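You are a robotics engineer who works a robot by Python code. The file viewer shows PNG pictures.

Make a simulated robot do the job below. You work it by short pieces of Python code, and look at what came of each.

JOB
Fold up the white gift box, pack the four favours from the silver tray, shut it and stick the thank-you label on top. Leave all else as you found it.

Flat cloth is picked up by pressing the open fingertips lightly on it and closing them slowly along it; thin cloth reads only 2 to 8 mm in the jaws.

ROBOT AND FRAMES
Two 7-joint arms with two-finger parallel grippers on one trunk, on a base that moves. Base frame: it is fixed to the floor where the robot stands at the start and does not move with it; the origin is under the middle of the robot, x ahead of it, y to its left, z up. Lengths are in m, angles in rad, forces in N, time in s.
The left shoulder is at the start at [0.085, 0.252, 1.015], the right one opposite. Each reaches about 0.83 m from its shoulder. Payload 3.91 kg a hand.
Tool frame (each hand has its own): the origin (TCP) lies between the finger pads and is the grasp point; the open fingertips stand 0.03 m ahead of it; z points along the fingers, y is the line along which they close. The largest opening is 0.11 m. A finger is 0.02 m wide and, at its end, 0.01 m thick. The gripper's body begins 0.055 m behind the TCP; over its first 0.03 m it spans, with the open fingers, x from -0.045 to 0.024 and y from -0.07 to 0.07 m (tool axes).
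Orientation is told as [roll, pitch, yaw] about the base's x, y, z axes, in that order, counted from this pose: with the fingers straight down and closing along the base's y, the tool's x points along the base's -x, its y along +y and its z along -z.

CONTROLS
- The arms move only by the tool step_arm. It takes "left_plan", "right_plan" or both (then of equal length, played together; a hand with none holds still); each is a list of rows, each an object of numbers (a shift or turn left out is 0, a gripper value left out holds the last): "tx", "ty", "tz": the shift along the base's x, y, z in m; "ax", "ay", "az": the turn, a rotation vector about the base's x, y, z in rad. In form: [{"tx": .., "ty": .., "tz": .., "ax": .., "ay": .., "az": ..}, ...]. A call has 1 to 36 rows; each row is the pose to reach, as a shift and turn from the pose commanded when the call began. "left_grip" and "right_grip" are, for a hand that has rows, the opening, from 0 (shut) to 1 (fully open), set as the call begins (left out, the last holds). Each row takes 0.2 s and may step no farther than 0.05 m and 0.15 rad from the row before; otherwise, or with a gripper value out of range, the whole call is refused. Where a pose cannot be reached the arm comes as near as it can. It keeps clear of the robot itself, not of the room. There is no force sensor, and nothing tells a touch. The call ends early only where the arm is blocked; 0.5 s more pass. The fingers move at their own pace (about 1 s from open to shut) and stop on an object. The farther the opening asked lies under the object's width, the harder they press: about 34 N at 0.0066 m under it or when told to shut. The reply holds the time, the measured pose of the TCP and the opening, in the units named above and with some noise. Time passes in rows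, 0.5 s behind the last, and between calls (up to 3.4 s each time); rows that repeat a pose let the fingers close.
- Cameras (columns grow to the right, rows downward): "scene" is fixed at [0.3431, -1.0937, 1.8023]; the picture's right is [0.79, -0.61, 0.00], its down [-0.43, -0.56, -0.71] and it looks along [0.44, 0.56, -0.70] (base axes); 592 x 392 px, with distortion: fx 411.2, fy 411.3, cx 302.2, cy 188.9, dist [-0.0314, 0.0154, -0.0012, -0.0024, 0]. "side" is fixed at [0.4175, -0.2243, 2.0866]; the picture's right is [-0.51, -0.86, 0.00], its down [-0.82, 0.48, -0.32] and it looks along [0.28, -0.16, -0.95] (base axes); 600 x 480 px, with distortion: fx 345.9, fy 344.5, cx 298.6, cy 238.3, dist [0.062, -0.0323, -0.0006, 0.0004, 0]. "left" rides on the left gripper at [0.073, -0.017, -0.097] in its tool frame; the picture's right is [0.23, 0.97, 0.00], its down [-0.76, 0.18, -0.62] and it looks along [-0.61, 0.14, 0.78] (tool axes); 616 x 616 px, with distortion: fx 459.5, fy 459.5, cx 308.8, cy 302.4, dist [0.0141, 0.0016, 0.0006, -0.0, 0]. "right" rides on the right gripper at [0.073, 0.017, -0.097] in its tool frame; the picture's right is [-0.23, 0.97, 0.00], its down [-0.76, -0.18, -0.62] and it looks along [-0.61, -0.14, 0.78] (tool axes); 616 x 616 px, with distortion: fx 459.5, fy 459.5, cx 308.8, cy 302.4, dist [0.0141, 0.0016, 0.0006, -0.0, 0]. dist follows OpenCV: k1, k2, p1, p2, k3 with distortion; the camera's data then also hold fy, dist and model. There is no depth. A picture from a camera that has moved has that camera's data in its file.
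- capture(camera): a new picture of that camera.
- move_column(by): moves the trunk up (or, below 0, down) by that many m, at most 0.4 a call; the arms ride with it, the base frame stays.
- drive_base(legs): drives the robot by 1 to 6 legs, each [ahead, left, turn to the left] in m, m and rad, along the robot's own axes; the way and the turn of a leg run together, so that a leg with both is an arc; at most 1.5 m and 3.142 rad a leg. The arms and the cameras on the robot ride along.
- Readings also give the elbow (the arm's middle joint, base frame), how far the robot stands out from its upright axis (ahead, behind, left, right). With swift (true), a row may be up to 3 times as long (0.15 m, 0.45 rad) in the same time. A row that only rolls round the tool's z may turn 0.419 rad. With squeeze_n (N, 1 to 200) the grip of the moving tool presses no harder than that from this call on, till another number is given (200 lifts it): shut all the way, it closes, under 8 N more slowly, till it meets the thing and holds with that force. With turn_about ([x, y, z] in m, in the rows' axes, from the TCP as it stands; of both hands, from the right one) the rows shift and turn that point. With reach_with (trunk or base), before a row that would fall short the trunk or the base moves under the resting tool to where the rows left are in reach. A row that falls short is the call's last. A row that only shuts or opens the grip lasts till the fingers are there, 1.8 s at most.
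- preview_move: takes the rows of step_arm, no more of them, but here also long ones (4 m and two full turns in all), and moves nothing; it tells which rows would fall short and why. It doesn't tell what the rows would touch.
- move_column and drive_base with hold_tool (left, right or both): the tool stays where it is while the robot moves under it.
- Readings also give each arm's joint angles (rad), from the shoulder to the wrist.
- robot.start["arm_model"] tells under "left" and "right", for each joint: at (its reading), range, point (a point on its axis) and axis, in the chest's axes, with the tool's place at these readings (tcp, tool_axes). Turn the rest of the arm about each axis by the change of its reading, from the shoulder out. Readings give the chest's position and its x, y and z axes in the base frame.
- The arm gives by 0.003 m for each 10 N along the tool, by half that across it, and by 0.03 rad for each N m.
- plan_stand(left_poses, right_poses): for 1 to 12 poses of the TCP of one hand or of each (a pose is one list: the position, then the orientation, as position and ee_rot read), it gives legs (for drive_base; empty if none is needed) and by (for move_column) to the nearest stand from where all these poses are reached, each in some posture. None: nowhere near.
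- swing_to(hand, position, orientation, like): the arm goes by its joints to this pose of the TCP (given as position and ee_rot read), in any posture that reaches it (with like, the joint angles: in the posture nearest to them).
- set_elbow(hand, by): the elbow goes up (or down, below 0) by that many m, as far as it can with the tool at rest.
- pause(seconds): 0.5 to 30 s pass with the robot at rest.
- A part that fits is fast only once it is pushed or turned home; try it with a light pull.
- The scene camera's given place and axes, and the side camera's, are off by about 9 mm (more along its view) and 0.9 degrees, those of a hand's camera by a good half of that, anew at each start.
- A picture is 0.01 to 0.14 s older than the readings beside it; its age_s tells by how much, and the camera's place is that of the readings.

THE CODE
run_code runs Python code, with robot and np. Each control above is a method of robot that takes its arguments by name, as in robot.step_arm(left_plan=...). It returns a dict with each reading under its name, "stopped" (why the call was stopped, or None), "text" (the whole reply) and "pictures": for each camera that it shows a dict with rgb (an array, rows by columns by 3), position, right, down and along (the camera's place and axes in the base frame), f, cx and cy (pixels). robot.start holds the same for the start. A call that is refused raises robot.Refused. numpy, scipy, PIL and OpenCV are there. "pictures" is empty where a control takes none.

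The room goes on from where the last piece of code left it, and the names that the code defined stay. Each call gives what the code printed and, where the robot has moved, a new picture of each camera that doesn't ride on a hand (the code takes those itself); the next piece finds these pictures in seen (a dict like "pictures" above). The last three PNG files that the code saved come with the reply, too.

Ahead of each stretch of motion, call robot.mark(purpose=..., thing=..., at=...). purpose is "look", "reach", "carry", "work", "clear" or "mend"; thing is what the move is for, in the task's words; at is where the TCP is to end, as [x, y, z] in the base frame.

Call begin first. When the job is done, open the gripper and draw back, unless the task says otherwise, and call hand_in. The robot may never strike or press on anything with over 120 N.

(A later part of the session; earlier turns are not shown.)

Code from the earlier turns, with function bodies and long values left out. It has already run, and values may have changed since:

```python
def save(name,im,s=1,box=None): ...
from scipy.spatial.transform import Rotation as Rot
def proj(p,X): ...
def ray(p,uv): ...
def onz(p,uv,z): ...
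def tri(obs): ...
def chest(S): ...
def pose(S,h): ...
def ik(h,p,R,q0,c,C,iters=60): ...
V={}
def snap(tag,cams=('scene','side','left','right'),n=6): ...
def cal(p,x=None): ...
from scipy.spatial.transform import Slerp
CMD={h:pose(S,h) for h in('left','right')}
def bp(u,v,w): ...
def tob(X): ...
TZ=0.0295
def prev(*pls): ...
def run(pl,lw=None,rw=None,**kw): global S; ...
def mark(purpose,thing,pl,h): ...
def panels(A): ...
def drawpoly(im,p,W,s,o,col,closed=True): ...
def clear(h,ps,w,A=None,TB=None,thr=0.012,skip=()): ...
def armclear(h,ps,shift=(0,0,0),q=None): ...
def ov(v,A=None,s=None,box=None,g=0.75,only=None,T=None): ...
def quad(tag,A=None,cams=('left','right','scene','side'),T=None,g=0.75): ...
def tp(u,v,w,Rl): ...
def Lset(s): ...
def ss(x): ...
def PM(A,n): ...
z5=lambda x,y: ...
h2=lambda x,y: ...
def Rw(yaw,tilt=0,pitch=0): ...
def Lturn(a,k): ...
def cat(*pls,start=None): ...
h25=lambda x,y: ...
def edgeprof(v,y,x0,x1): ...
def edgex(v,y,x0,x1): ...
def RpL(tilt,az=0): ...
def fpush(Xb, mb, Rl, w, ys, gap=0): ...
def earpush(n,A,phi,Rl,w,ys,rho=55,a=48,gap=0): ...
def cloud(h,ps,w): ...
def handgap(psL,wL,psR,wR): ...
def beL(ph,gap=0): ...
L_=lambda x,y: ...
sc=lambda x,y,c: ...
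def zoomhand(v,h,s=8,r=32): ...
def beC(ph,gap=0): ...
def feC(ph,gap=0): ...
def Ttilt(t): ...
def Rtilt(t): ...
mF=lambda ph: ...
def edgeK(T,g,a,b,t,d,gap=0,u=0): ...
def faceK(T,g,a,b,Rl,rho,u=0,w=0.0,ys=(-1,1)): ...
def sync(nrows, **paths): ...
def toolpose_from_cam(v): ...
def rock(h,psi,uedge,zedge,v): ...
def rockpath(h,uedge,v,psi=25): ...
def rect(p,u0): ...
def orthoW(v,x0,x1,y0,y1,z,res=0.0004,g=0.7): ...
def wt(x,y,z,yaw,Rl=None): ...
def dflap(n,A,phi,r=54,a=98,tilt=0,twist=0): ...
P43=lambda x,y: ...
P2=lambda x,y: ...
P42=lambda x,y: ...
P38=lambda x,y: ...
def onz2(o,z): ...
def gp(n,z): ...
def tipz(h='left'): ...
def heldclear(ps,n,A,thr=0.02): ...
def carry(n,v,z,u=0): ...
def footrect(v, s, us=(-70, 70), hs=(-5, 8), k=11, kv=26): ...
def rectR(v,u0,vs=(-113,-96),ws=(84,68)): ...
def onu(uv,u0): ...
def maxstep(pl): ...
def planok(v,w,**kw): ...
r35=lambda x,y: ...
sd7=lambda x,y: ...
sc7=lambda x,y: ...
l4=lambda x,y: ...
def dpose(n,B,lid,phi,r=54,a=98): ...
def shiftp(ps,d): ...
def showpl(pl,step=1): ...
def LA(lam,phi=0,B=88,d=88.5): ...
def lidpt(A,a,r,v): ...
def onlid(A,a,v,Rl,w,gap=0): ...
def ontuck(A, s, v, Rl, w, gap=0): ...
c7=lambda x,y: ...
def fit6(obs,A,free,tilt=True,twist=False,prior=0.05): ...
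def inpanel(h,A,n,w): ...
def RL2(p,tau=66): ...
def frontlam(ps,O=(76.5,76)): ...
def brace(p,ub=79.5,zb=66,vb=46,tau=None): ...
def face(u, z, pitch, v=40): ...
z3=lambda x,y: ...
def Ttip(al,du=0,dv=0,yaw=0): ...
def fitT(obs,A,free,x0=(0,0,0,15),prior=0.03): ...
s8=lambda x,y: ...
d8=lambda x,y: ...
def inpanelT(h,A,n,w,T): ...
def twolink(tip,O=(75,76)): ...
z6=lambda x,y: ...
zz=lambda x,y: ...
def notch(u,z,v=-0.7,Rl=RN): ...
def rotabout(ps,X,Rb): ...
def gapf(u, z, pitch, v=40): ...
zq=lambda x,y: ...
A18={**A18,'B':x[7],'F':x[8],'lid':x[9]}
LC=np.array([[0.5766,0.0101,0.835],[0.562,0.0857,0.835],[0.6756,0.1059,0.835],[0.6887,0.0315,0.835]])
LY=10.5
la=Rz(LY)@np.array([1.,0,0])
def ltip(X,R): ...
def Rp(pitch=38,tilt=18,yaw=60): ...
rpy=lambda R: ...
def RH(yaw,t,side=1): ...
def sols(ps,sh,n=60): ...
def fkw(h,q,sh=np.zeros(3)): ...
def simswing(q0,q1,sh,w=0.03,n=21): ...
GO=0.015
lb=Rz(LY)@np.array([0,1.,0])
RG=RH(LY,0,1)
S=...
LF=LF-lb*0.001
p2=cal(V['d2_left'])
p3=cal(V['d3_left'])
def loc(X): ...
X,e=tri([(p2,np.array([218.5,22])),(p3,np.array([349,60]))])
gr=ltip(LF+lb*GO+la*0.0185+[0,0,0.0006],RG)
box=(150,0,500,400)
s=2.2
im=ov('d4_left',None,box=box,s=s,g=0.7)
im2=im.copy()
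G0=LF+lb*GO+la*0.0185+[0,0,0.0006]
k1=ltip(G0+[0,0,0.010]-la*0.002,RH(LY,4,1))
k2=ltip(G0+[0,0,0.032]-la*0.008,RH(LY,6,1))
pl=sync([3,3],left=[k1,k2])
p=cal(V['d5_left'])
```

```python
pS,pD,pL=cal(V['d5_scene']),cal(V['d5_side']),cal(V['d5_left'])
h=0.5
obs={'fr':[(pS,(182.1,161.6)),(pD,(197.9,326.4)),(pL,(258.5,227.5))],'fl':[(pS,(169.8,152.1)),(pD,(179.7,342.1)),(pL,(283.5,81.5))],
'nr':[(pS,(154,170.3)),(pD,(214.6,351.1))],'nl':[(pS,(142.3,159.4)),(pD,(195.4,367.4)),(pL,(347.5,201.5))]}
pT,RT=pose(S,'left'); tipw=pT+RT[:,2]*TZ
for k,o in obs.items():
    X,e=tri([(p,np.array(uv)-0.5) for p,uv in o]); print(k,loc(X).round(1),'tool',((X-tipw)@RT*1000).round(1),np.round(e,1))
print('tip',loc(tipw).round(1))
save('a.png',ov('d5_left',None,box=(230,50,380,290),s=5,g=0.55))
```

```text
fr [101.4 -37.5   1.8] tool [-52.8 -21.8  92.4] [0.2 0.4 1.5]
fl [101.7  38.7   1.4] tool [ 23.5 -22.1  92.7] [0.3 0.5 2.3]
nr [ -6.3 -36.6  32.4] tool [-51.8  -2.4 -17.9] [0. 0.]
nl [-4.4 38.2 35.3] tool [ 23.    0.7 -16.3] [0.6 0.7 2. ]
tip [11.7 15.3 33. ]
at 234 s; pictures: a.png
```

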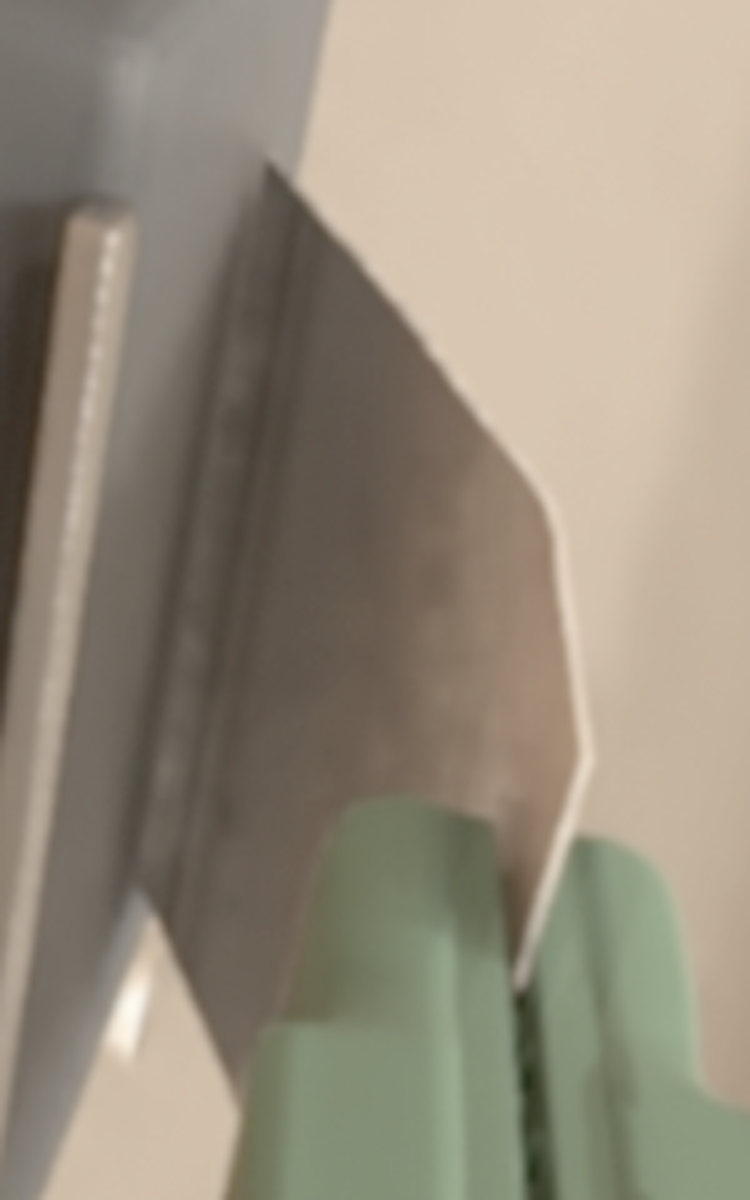

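```python
def onplane(p,uv,X0,n):
    d=ray(p,np.array(uv,float))[0]; o=np.array(p['position']); return o+d*((X0-o)@n/(d@n))
for uv in [(590,755),(552,510),(530,470),(420,335),(335,237),(268,163)]:
    X=onplane(pL,(230+uv[0]/5-0.4,50+uv[1]/5-0.4),tipw+RT[:,0]*0.0235,RT[:,0]); print(uv,((X-tipw)@RT*1000).round(1))
c_,C_=chest(S)
qR=np.array(S['right_joint angles'])
for nm,Rl in [('RPR',Rw(120,32,28)),('b',Rw(120,25,22)),('c',Rw(100,30,20)),('d',Rw(90,30,25)),('e',Rw(90,20,20)),('f',Rw(90,35,0)),('g',Rw(90,0,40))]:
    out=[]
    for u,v,w in [(45,-70,130),(48,-19,76),(0,-19,76),(-48,-19,76)]:
        ps=tp(u,v,w,Rl); q,e=ik('right',ps[0],ps[1],qR,c_,C_); out.append((round(e*1000,1),round(q[3],2)))
    print(nm,Rl[:,2].round(2),Rl[:,1].round(2),out)
```

```text
(590, 755) [ 23.5   0.2 -18.4]
(552, 510) [23.5 -0.  17.3]
(530, 470) [23.5 -1.2 24. ]
(420, 335) [23.5 -8.7 48. ]
(335, 237) [ 23.5 -15.8  68.7]
(268, 163) [ 23.5 -22.2  86.6]
RPR [ 0.4   0.53 -0.75] [-0.64 -0.42 -0.64] [(np.float64(0.0), np.float64(0.61)), (np.float64(0.2), np.float64(0.5)), (np.float64(0.1), np.float64(1.02)), (np.float64(0.1), np.float64(1.33))]
b [ 0.34  0.42 -0.84] [-0.72 -0.45 -0.52] [(np.float64(1.4), np.float64(0.19)), (np.float64(10.1), np.float64(0.36)), (np.float64(0.0), np.float64(0.88)), (np.float64(0.2), np.float64(1.23))]
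c [ 0.3   0.5  -0.81] [-0.9  -0.15 -0.42] [(np.float64(8.2), np.float64(0.32)), (np.float64(12.6), np.float64(0.32)), (np.float64(0.0), np.float64(0.82)), (np.float64(0.0), np.float64(1.19))]
d [ 0.37  0.5  -0.78] [-0.91  0.   -0.42] [(np.float64(0.0), np.float64(0.47)), (np.float64(0.2), np.float64(0.2)), (np.float64(0.0), np.float64(0.96)), (np.float64(0.1), np.float64(1.29))]
e [ 0.32  0.34 -0.88] [-0.94  0.   -0.34] [(np.float64(9.4), np.float64(0.36)), (np.float64(13.0), np.float64(0.32)), (np.float64(0.0), np.float64(0.81)), (np.float64(0.0), np.float64(1.18))]
f [ 0.    0.57 -0.82] [-1.  0.  0.] [(np.float64(55.6), np.float64(0.38)), (np.float64(59.1), np.float64(0.37)), (np.float64(25.6), np.float64(0.43)), (np.float64(0.0), np.float64(0.65))]
g [ 0.64  0.   -0.77] [-0.77  0.   -0.64] [(np.float64(0.2), np.float64(0.98)), (np.float64(0.1), np.float64(0.83)), (np.float64(0.0), np.float64(1.18)), (np.float64(0.1), np.float64(1.44))]
at 234 s; pictures: none, as the robot has not moved
```

```python
k3=ltip(LF+lb*0.005+la*0.022+[0,0,0.080],RH(LY,3,1))
k4=ltip([0.640,-0.13,0.925],RH(LY+1,2,1))
hov=tp(-40,-4,160,RH(0,2,1))
RPR=Rw(120,32,28)
rh=tp(25,-105,135,RPR)
cur=CMD['right']
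rmid=(cur[0]*0.5+rh[0]*0.5+[0,-0.01,0.01],Slerp([0,1],Rot.from_matrix([cur[1],rh[1]]))(0.5).as_matrix())
pl=sync([3,7,8],left=[k3,k4,hov],right=[cur,rmid,rh])
print(maxstep(pl)); prev(pl)
clear('left',pl['left'],0.001,A18,thr=0.04); clear('right',pl['right'],0.03,A18,thr=0.06)
armclear('left',pl['left']); armclear('right',pl['right'])
handgap(pl['left'],0.001,pl['right'],0.03)
```

```text
[(np.float64(0.028), np.float64(0.017)), (np.float64(0.019), np.float64(0.023))]
rows [18] -> every row is in reach
left close: f--label 33@0, f--disp 40@0
right close: f+-oR 43@17, f+-iR 43@17, f+-sR 44@17, f+-dR 49@17, f+-lid 50@17, f+-eBR 51@17, f+-eFR 56@16
left arm: {} maxerr 0.0000
    0 [ 1.31  1.71 -1.18  2.24 -0.52 -0.83  0.52] el [0.12 0.15 1.04] wr [0.37 0.02 0.9 ]
    3 [ 1.34  1.64 -1.09  2.29 -0.37 -0.9   0.34] el [0.14 0.15 1.02] wr [ 0.38 -0.01  0.93]
    6 [ 1.39  1.36 -1.04  2.34 -0.26 -1.14  0.06] el [0.2  0.14 0.96] wr [ 0.4  -0.09  0.93]
    10 [ 1.49  0.96 -1.09  2.29 -0.29 -1.43 -0.18] el [0.3  0.08 0.89] wr [ 0.43 -0.2   0.93]
    13 [ 1.55  0.68 -1.15  2.17 -0.36 -1.56 -0.26] el [0.36 0.01 0.86] wr [ 0.45 -0.28  0.93]
    17 [ 1.63  0.34 -1.22  1.92 -0.44 -1.64 -0.29] el [ 0.4  -0.1   0.86] wr [ 0.48 -0.39  0.93]
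right arm: {} maxerr 0.0001
    0 [ 2.56  0.78 -1.66  2.17  1.65 -1.09 -0.74] el [ 0.36 -0.9   1.11] wr [ 0.45 -0.6   1.12]
    3 [ 2.54  0.76 -1.66  2.1   1.65 -1.07 -0.8 ] el [ 0.37 -0.89  1.11] wr [ 0.47 -0.6   1.12]
    6 [ 2.47  0.68 -1.65  1.9   1.68 -1.02 -1.01] el [ 0.39 -0.87  1.09] wr [ 0.53 -0.59  1.11]
    10 [ 2.38  0.55 -1.62  1.59  1.76 -0.98 -1.3 ] el [ 0.42 -0.83  1.07] wr [ 0.6  -0.59  1.1 ]
    13 [ 2.31  0.43 -1.58  1.33  1.82 -0.98 -1.52] el [ 0.44 -0.79  1.06] wr [ 0.65 -0.57  1.08]
    17 [ 2.23  0.19 -1.5   0.85  1.92 -1.03 -1.88] el [ 0.45 -0.72  1.03] wr [ 0.72 -0.56  1.06]
hand gap 104 ('body', 'body', 17)
at 234 s; pictures: scene, side
```

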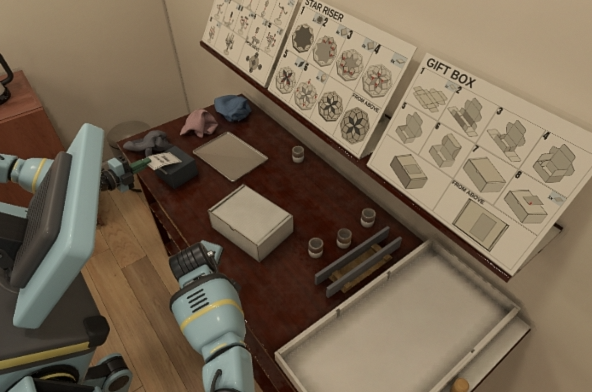

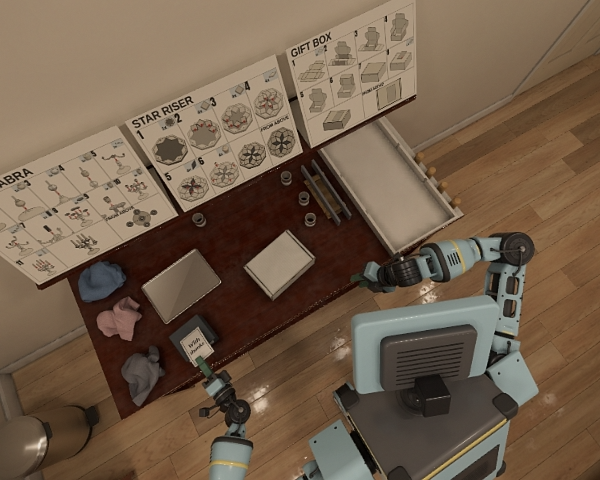

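```python
robot.mark(purpose='carry',thing='thank-you label',at=[float(x) for x in tp(-38,-4,92,RH(0,8,1))[0]])
run(pl,rw=0.002)
snap('d6',n=6)
quad('d6',None)
```

```text
EXTRA ["left joints allow a turn about the tool's z of: [4.014, -3.491]", "right joints allow a turn about the tool's z of: [5.061, -1.047]"]
t 238.2 chest [ 0.1061 -0.4322  1.0265]
  left box [-70.5  -3.6 160.8] dev mm [-1.1  0.2 -0.2] rot [ 0.001 -0.003  0.001] w 0.0002 q [ 1.64  0.35 -1.23  1.92 -0.43 -1.64 -0.28] el [ 0.41 -0.09  0.86]
  right box [  14.7 -119.3  156.7] dev mm [ 1.1  1.6 -0.4] rot [-0.001 -0.003  0.004] w 0.0 q [ 2.22  0.18 -1.47  0.83  1.9  -1.04 -1.89] el [ 0.46 -0.71  1.03]
at 238 s; pictures: scene, side, a.png, b.png
```

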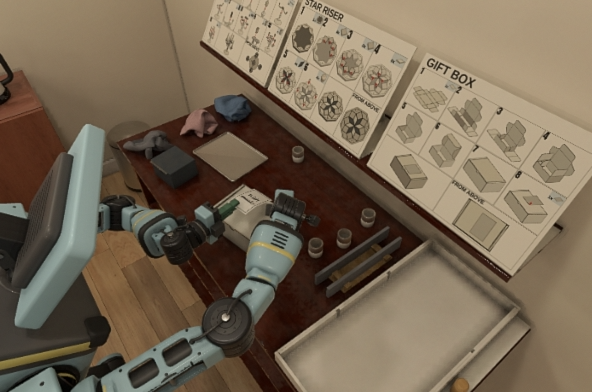

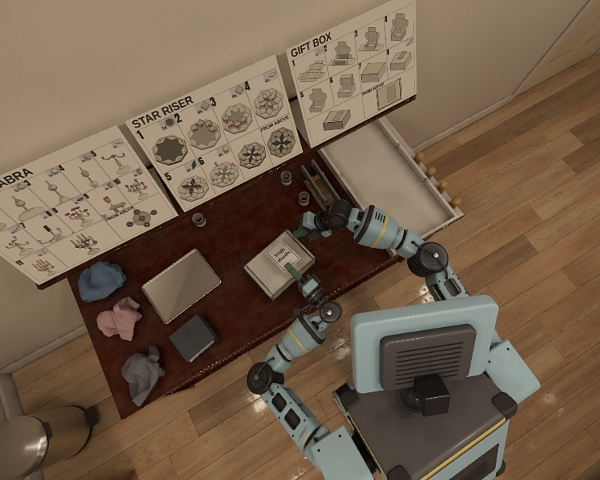

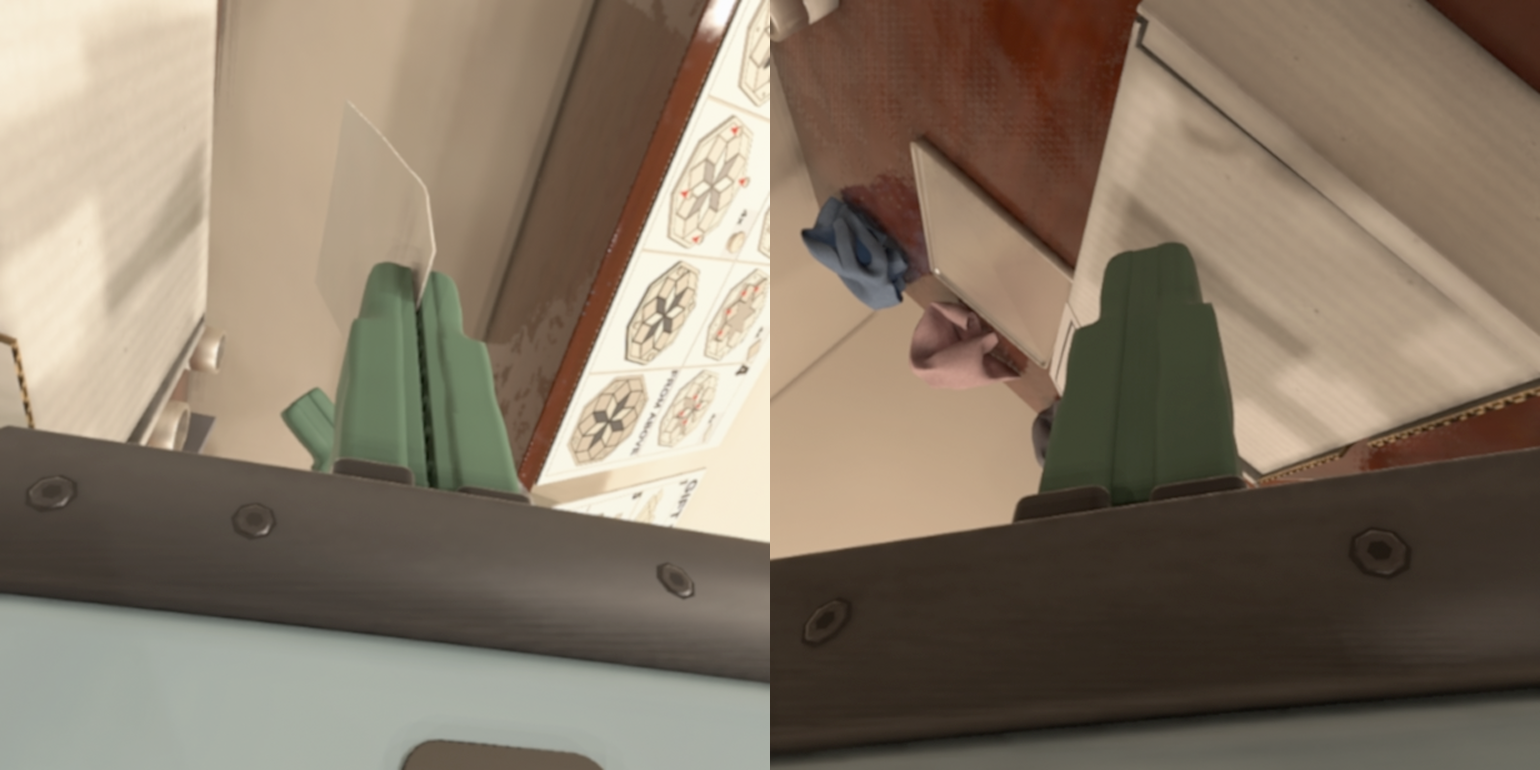

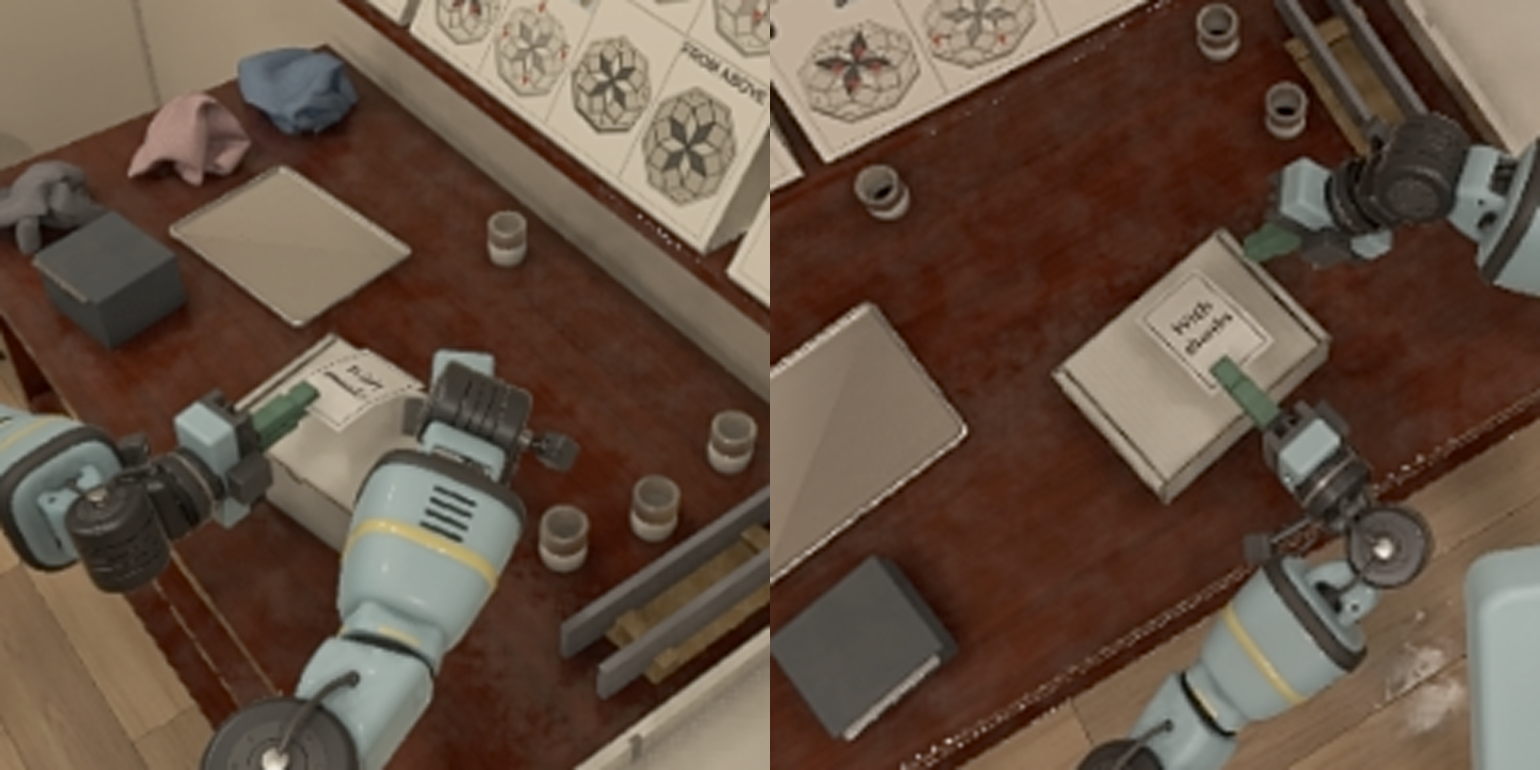

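```python
save('a.png',ov('d6_left',None,box=(230,60,380,290),s=5,g=1.3))
pT,RT=pose(S,'left'); tipw=pT+RT[:,2]*TZ
pL=cal(V['d6_left'])
im=np.concatenate([ov('d6_left',A18,box=(0,0,400,400),s=2,g=1.0,only=['lid','F','sL','sR','oR']),ov('d6_right',A18,box=(200,0,616,416),s=800/416,g=1.0,only=['lid','F','sL','sR','oR'])],1)
save('b.png',im)
save('c.png',np.concatenate([ov('d6_side',A18,box=(235,215,335,315),s=8,g=0.9,only=['lid']),ov('d6_scene',A18,box=(195,165,295,265),s=8,g=0.9,only=['lid'])],1))
print({k:round(v,1) for k,v in A18.items()}); print(panels(A18)['lid'].round(1))
```

```text
{'F': np.float64(91.5), 'B': np.float64(88.7), 'eFR': 90, 'eBR': 90, 'oR': 90, 'sR': 82, 'iR': 98, 'lid': np.float64(93.5), 'eBL': 90, 'eFL': 90, 'oL': 90, 'sL': 82, 'iL': 98, 'tuck': 89, 'dL': 88.5, 'dR': 88.5}
[[ 78.3 -97.5  75.7]
 [-71.1 -97.5  69.9]
 [-71.1  97.5  69.9]
 [ 78.3  97.5  75.7]]
at 238 s; pictures: a.png, b.png, c.png
```

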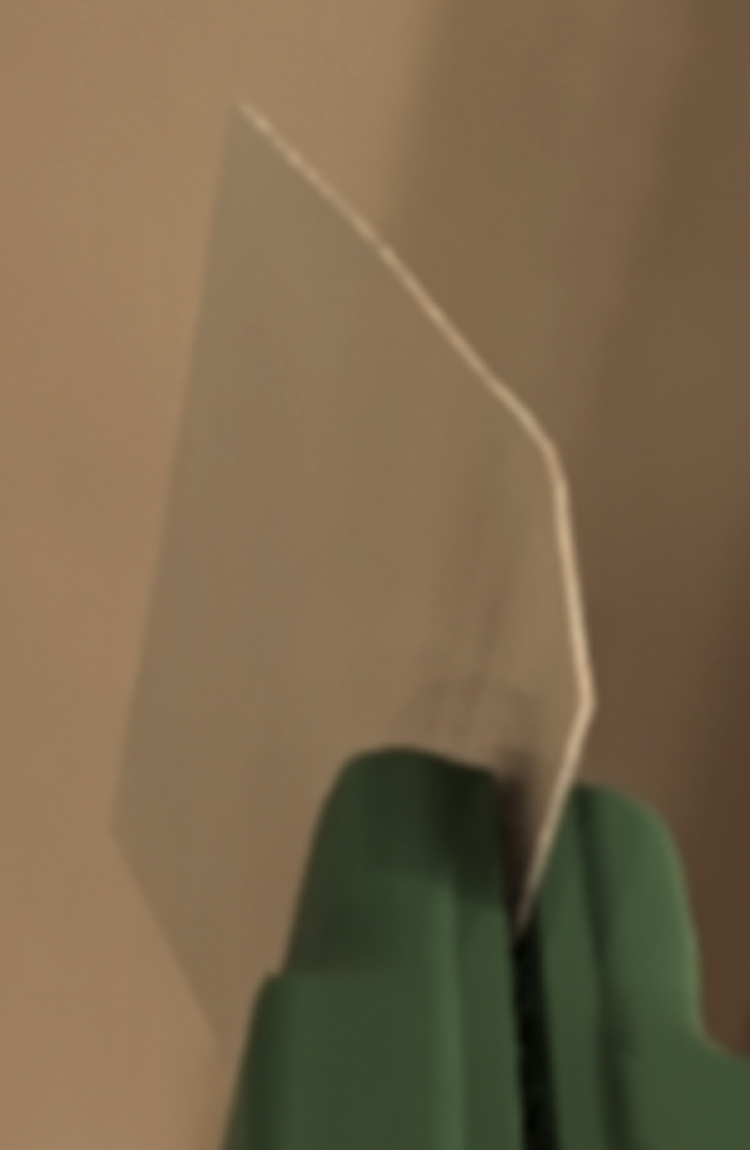

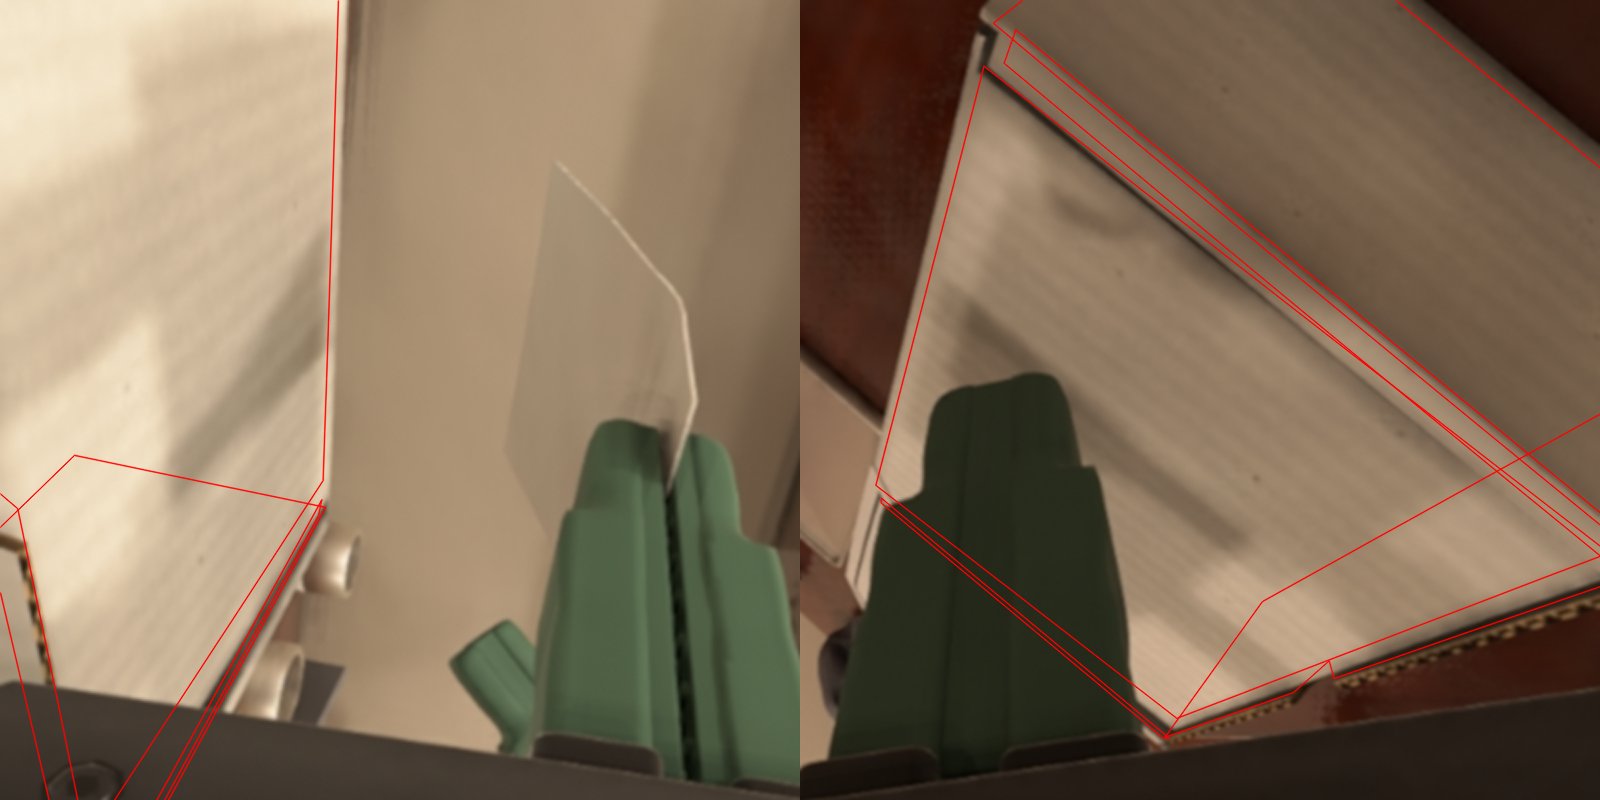

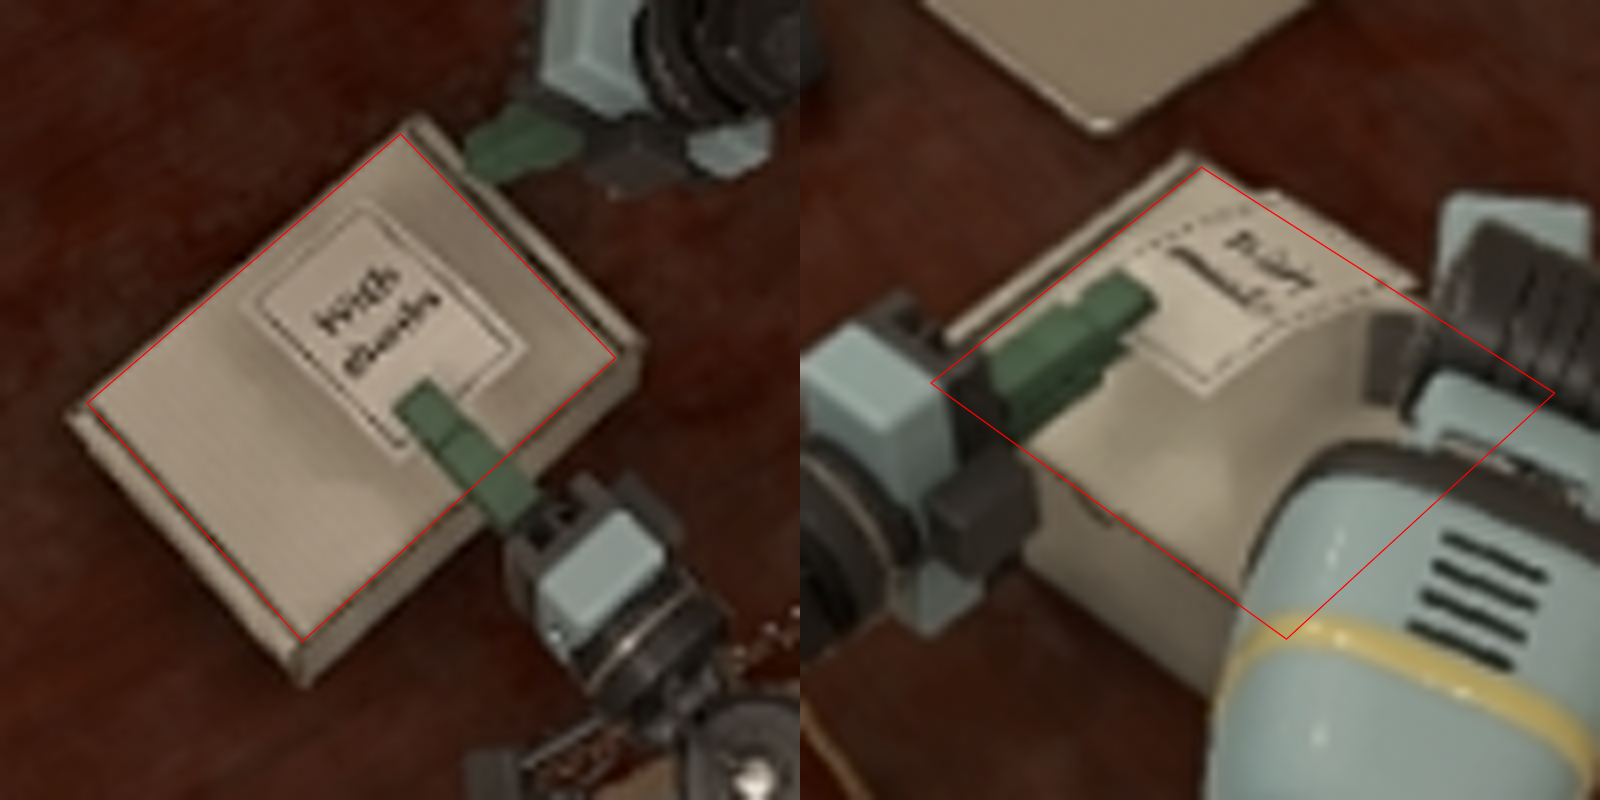

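```python
for uv in [(590,705),(562,480),(540,435),(385,250),(240,100)]:
    X=onplane(pL,(230+uv[0]/5-0.4,60+uv[1]/5-0.4),tipw+RT[:,0]*0.0235,RT[:,0]); print(uv,((X-tipw)@RT*1000).round(1),tob(X).round(1))
X=onplane(pL,(230+108/5-0.4,60+828/5-0.4),tipw-RT[:,0]*0.0535,RT[:,0]); print('fr',((X-tipw)@RT*1000).round(1),tob(X).round(1))
VL=-19
t1=tp(-30,VL+15,77.5+31,RH(0,4,1))
t2=tp(-34.5,VL+15,73.6+15.5,RH(0,12,1))
t0=tp(-31,VL+15,77.5+48,RH(0,3,1))
rA=onlid(A18,38,VL-2,RPR,0.0,gap=14)
rB=onlid(A18,38,VL-2,RPR,0.0,gap=-2.5)
print(tob(rA[0]+rA[1][:,2]*TZ),tob(rB[0]+rB[1][:,2]*TZ))
r0=tp(32,-85,128,RPR); r1=tp(38,-55,118,RPR)
pl=sync([3,2,4],left=[t0,t1,t2],right=[r0,r1,rA])
print(maxstep(pl)); prev(pl,{'right':[rB]})
clear('left',pl['left'],0.001,A18,thr=0.02); clear('right',pl['right'],0.0,A18,thr=0.03)
armclear('left',pl['left']); armclear('right',pl['right']+[rB])
handgap(pl['left'],0.001,pl['right']+[rB],0.0)
```

```text
(590, 705) [ 23.5   0.4 -19.5] [-60.5  19.9 160.9]
(562, 480) [23.5  0.7 12.9] [-28.1  19.9 160.1]
(540, 435) [23.5 -0.4 20.3] [-20.7  19.9 158.8]
(385, 250) [ 23.5 -11.3  53.6] [ 12.2  20.  146.9]
(240, 100) [ 23.5 -24.6  87.7] [ 45.9  20.  132.4]
fr [-53.5 -25.4  92. ] [ 50.2 -57.  131.6]
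[ 40.657  -10.4113  96.4119] [ 41.2952 -10.4113  79.9242]
[(np.float64(0.012), np.float64(0.035)), (np.float64(0.015), np.float64(0.0))]
rows [9, 1] -> every row is in reach
left close: f--F 3@8, f--lid 6@8, f--tuck 8@8, f+-lid 18@8
right close: f+-lid 15@8, f--lid 20@8
left arm: {} maxerr 0.0002
    0 [ 1.63  0.35 -1.24  1.9  -0.44 -1.62 -0.26] el [ 0.4  -0.09  0.85] wr [ 0.48 -0.38  0.92]
    1 [ 1.61  0.35 -1.25  1.88 -0.45 -1.61 -0.24] el [ 0.4  -0.09  0.85] wr [ 0.48 -0.38  0.91]
    3 [ 1.59  0.35 -1.26  1.85 -0.46 -1.58 -0.21] el [ 0.4  -0.09  0.84] wr [ 0.49 -0.38  0.89]
    4 [ 1.58  0.35 -1.26  1.84 -0.45 -1.58 -0.2 ] el [ 0.39 -0.09  0.84] wr [ 0.49 -0.38  0.89]
    6 [ 1.57  0.35 -1.24  1.85 -0.39 -1.59 -0.22] el [ 0.39 -0.09  0.84] wr [ 0.49 -0.38  0.89]
    8 [ 1.57  0.34 -1.22  1.85 -0.33 -1.61 -0.24] el [ 0.39 -0.1   0.84] wr [ 0.49 -0.38  0.9 ]
right arm: {} maxerr 0.0002
    0 [ 2.22  0.16 -1.47  0.81  1.9  -1.04 -1.89] el [ 0.45 -0.71  1.03] wr [ 0.72 -0.55  1.06]
    1 [ 2.22  0.14 -1.47  0.79  1.9  -1.04 -1.89] el [ 0.45 -0.7   1.03] wr [ 0.72 -0.54  1.06]
    3 [ 2.21  0.08 -1.48  0.73  1.89 -1.02 -1.9 ] el [ 0.46 -0.68  1.03] wr [ 0.72 -0.52  1.05]
    5 [ 2.19  0.   -1.48  0.66  1.89 -1.   -1.9 ] el [ 0.45 -0.66  1.02] wr [ 0.72 -0.49  1.04]
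    7 [ 2.18 -0.06 -1.49  0.61  1.88 -0.98 -1.89] el [ 0.45 -0.64  1.02] wr [ 0.71 -0.47  1.03]
    9 [ 2.15 -0.09 -1.5   0.57  1.87 -0.95 -1.91] el [ 0.45 -0.62  1.01] wr [ 0.71 -0.46  1.01]
hand gap 28 ('f+', 'body', 9)
at 238 s; pictures: scene, side
```

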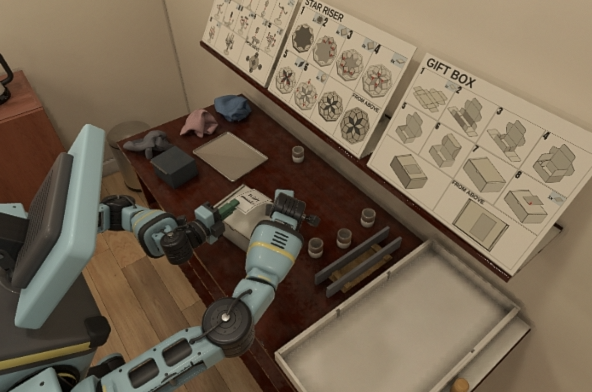

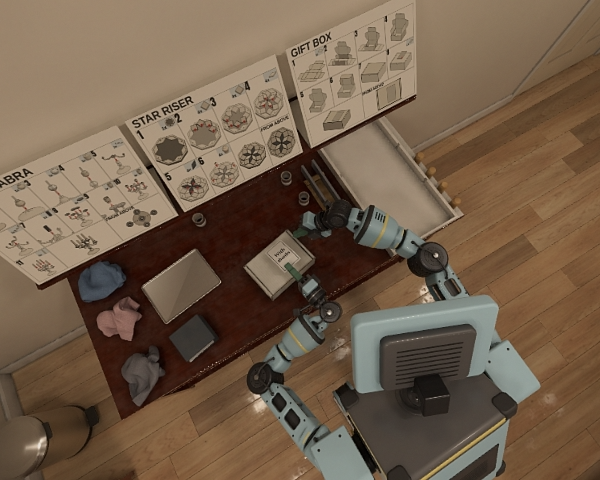

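```python
t2=tp(-34.0,VL+15,73.6+16.5,RH(0,13,1))
pl=sync([3,2,4],left=[t0,t1,t2],right=[r0,r1,rA])
mark('carry','thank-you label',pl,'left')
run(pl)
snap('d7',n=6)
im=np.concatenate([ov('d7_left',None,box=(100,0,500,400),s=2,g=1.0),ov('d7_right',None,box=(130,0,616,486),s=800/486,g=0.8)],1)
save('a.png',im)
save('b.png',np.concatenate([ov('d7_side',None,box=(235,215,335,315),s=8,g=0.9),ov('d7_scene',None,box=(195,165,295,265),s=8,g=0.9)],1))
```

```text
EXTRA ["left joints allow a turn about the tool's z of: [4.014, -3.142]", "right joints allow a turn about the tool's z of: [5.061, -1.047]"]
t 240.3 chest [ 0.1064 -0.433   1.0266]
  left box [-62.7  -2.2  95.8] dev mm [-0.4  1.7 -0.9] rot [-0.002 -0.004  0.001] w 0.0002 q [ 1.55  0.34 -1.2   1.86 -0.32 -1.61 -0.27] el [ 0.39 -0.1   0.83]
  right box [ 31.  -25.5 118.1] dev mm [ 1.9  0.9 -0.4] rot [-0.002 -0.006  0.   ] w 0.0 q [ 2.17 -0.1  -1.49  0.57  1.88 -0.97 -1.9 ] el [ 0.45 -0.62  1.01]
at 240 s; pictures: scene, side, a.png, b.png
```

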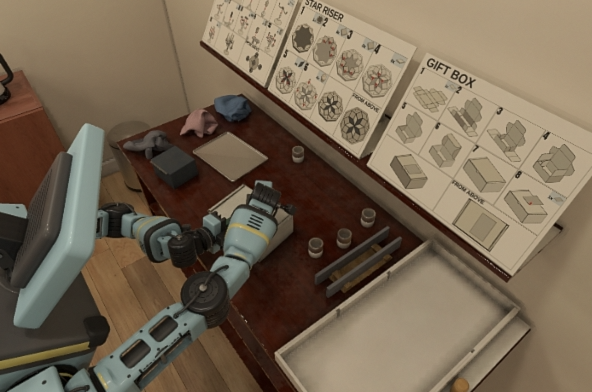

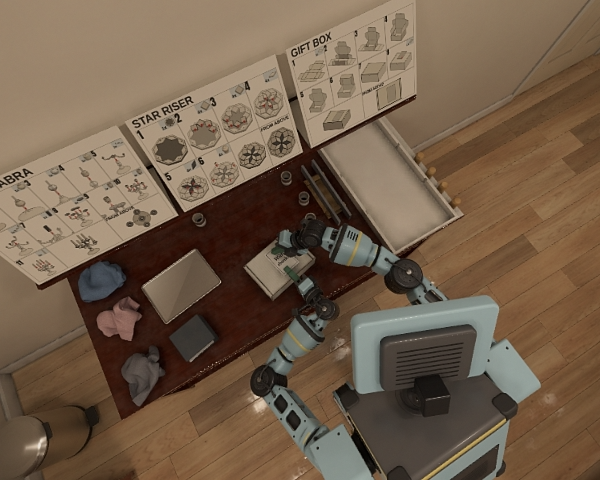

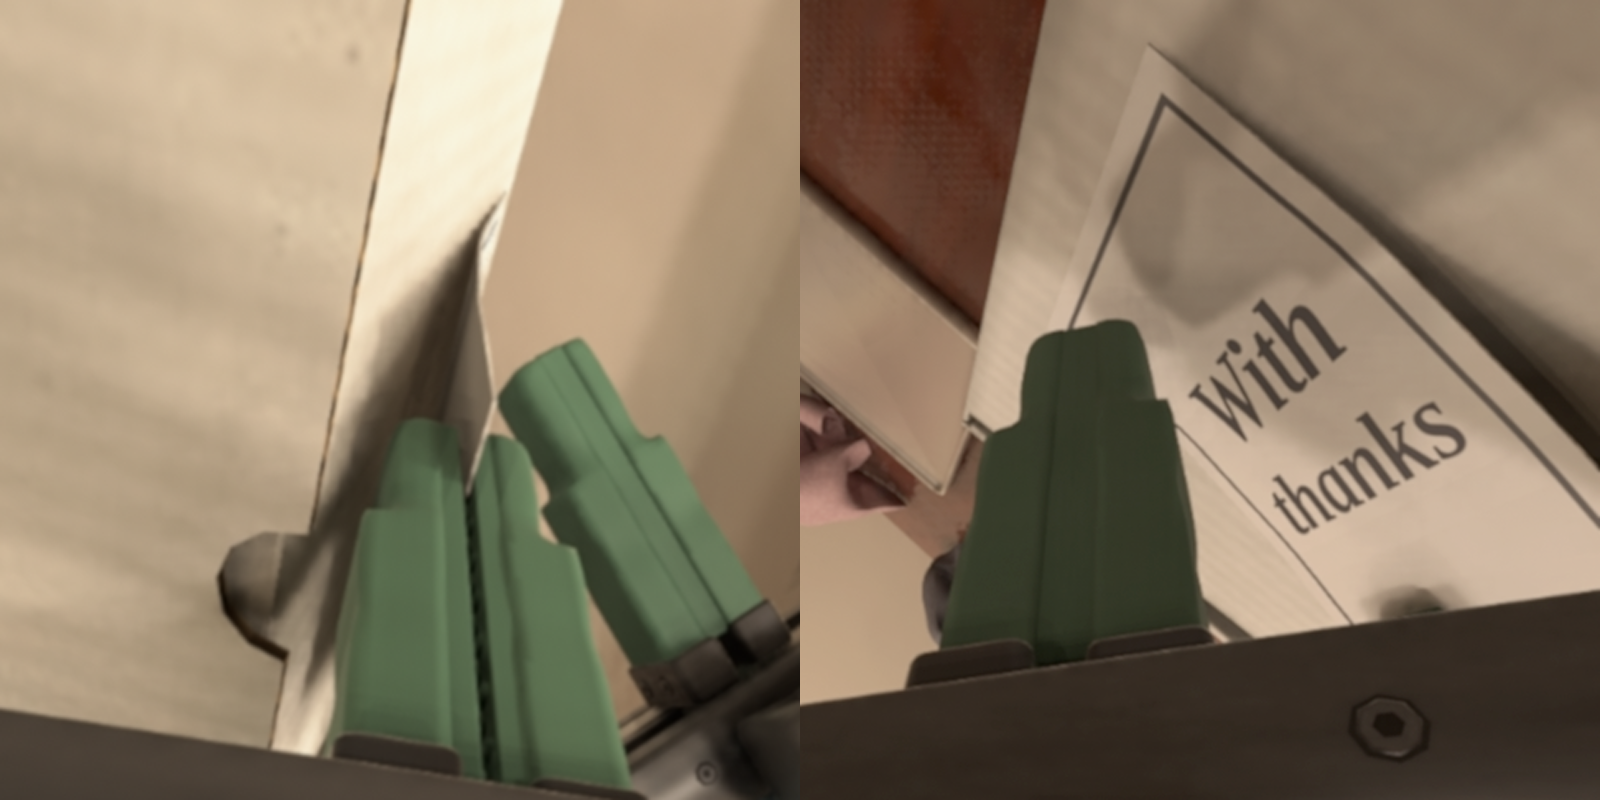

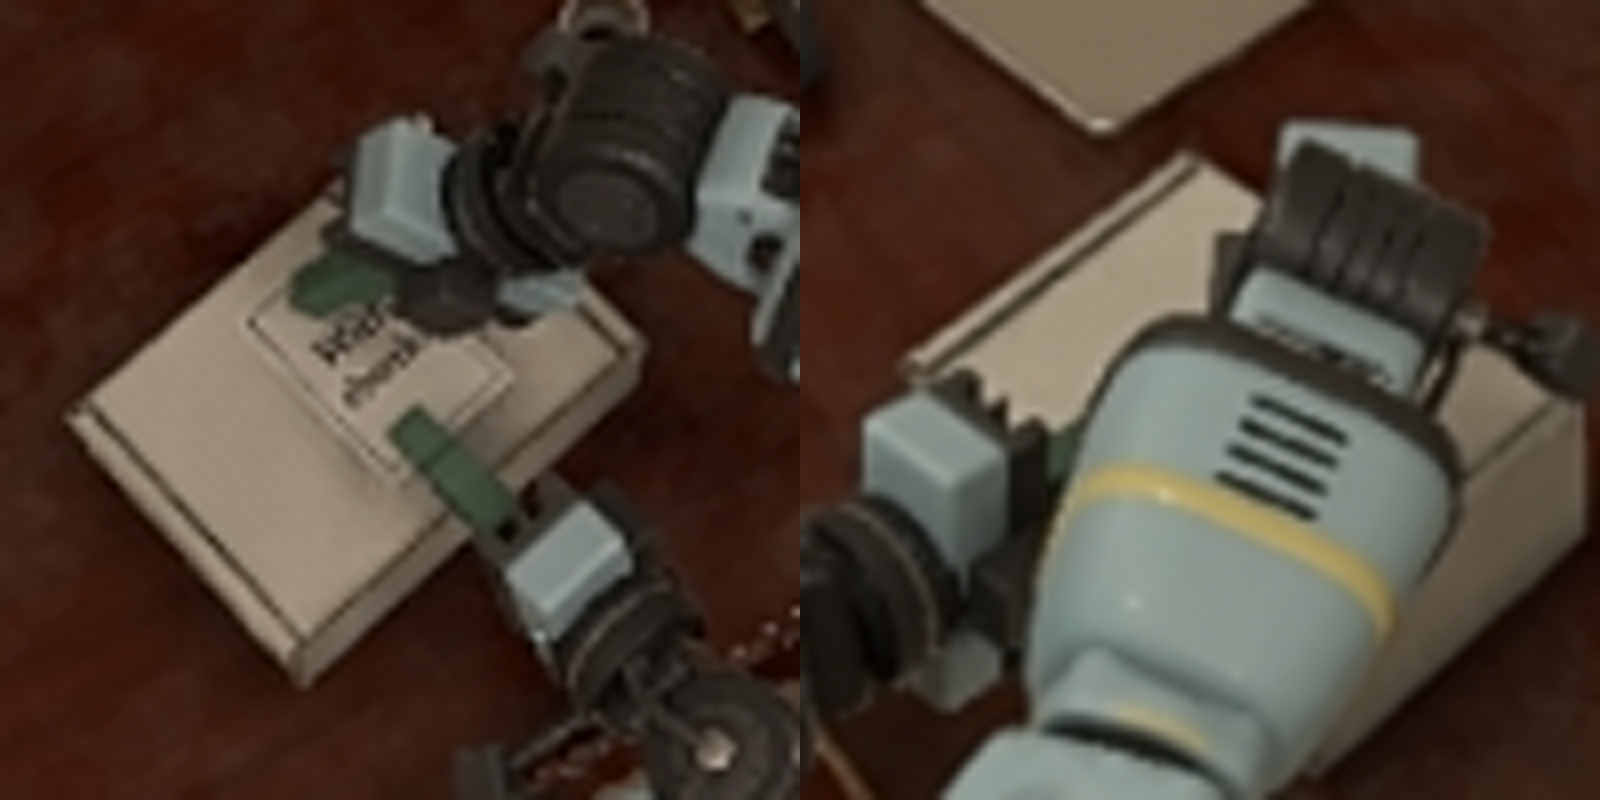

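```python
pL=cal(V['d7_left']); pR=cal(V['d7_right'])
sR=800/486
fr_uv=(130+(1151-800)/sR,44/sR)
for w in(75,77,79):
    X=onz(pR,np.array(fr_uv),bp(0,0,w)[2])[0]; print('far right corner on w',w,tob(X).round(1))
pT,RT=pose(S,'left'); tipw=pT+RT[:,2]*TZ
for uv in [(494,400),(480,290),(478,240),(502,192)]:
    X=onplane(pL,(100+uv[0]/2,uv[1]/2),tipw+RT[:,0]*0.0235,RT[:,0]); print(uv,tob(X).round(1))
save('a.png',ov('d7_left',None,box=(290,70,410,250),s=6,g=1.3))
pp,RR=pose(S,'right'); Cn=np.array([[x,s*y,TZ*1000-2] for s in(1,-1) for x in(-9.5,9.5) for y in(9,)])/1000@RR.T+pp
print(np.array([tob(c) for c in Cn]).round(1)); print(proj(pL,Cn).round(1))
```

```text
far right corner on w 75 [ 62.8 -50.6  75. ]
far right corner on w 77 [ 62.  -52.3  77. ]
far right corner on w 79 [ 61.3 -54.   79. ]
(494, 400) [-53.4  21.3  94.9]
(480, 290) [-13.2  21.3  86.1]
(478, 240) [13.8 21.3 81. ]
(502, 192) [54.6 21.3 79.7]
[[ 30.   -7.9  93.3]
 [ 42.5 -21.9  90.2]
 [ 41.5  -0.2 104.9]
 [ 54.  -14.2 101.8]]
[[353.8 184.5]
 [343.1 199.5]
 [386.3 167.4]
 [373.1 183.6]]
at 240 s; pictures: a.png
```

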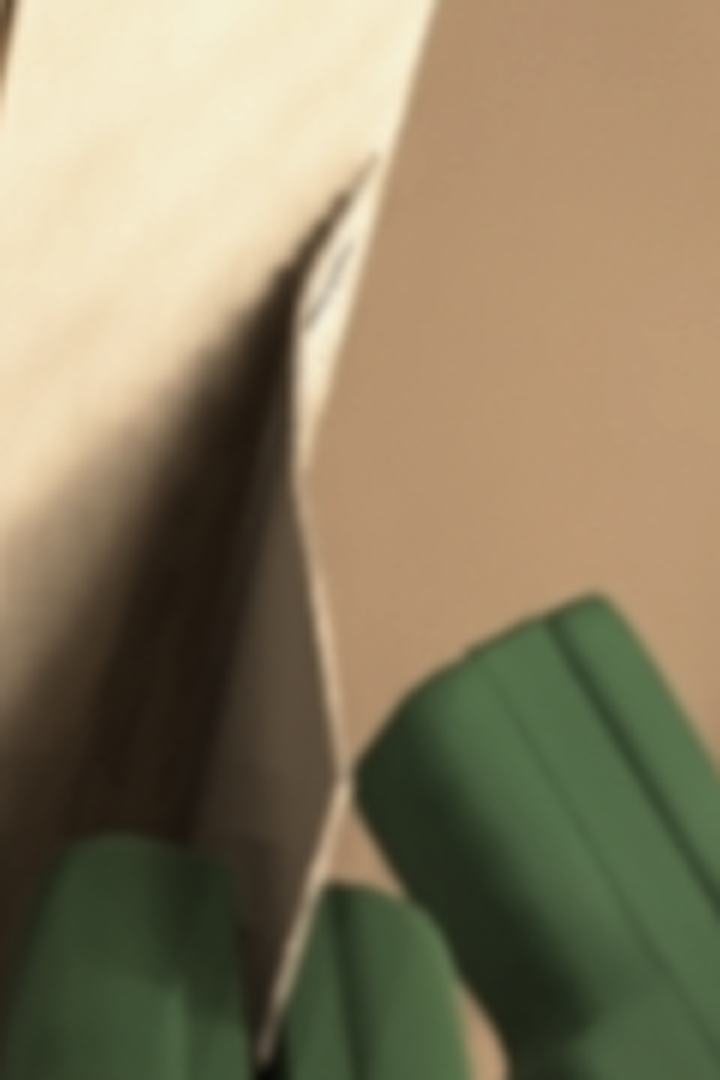

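```python
rB=onlid(A18,39,VL-1,RPR,0.0,gap=-4.0)
rAB=onlid(A18,39,VL-1,RPR,0.0,gap=3)
pl=sync([2,2],right=[rAB,rB])
mark('work','thank-you label',pl,'right')
run(pl)
snap('d8',cams=('left','right','side'),n=6)
im=np.concatenate([ov('d8_left',None,box=(250,50,450,250),s=4,g=1.2),ov('d8_right',None,box=(130,0,616,486),s=800/486,g=0.8)],1)
save('a.png',im)
pp,RR=pose(S,'right'); Cn=np.array([[x,s*y,TZ*1000-2] for s in(1,-1) for x in(-9.5,9.5) for y in(9,)])/1000@RR.T+pp
print(np.array([tob(c) for c in Cn]).round(1))
```

```text
EXTRA ["right joints allow a turn about the tool's z of: [5.061, -1.047]"]
t 241.5 chest [ 0.1045 -0.433   1.026 ]
  left box [-63.   -2.5  95.5] dev mm [-0.6  1.4 -1.2] rot [ 0.    -0.005 -0.001] w 0.0002 q [ 1.55  0.34 -1.2   1.85 -0.32 -1.6  -0.26] el [ 0.39 -0.09  0.83]
  right box [ 29.  -23.3 105.6] dev mm [-0.   1.8  5.1] rot [ 0.004 -0.01   0.002] w 0.0 q [ 2.15 -0.09 -1.49  0.59  1.86 -0.95 -1.9 ] el [ 0.45 -0.63  1.01]
[[ 28.2  -5.5  80.9]
 [ 40.7 -19.4  77.8]
 [ 39.5   2.1  92.6]
 [ 52.1 -11.8  89.4]]
at 242 s; pictures: scene, side, a.png
```

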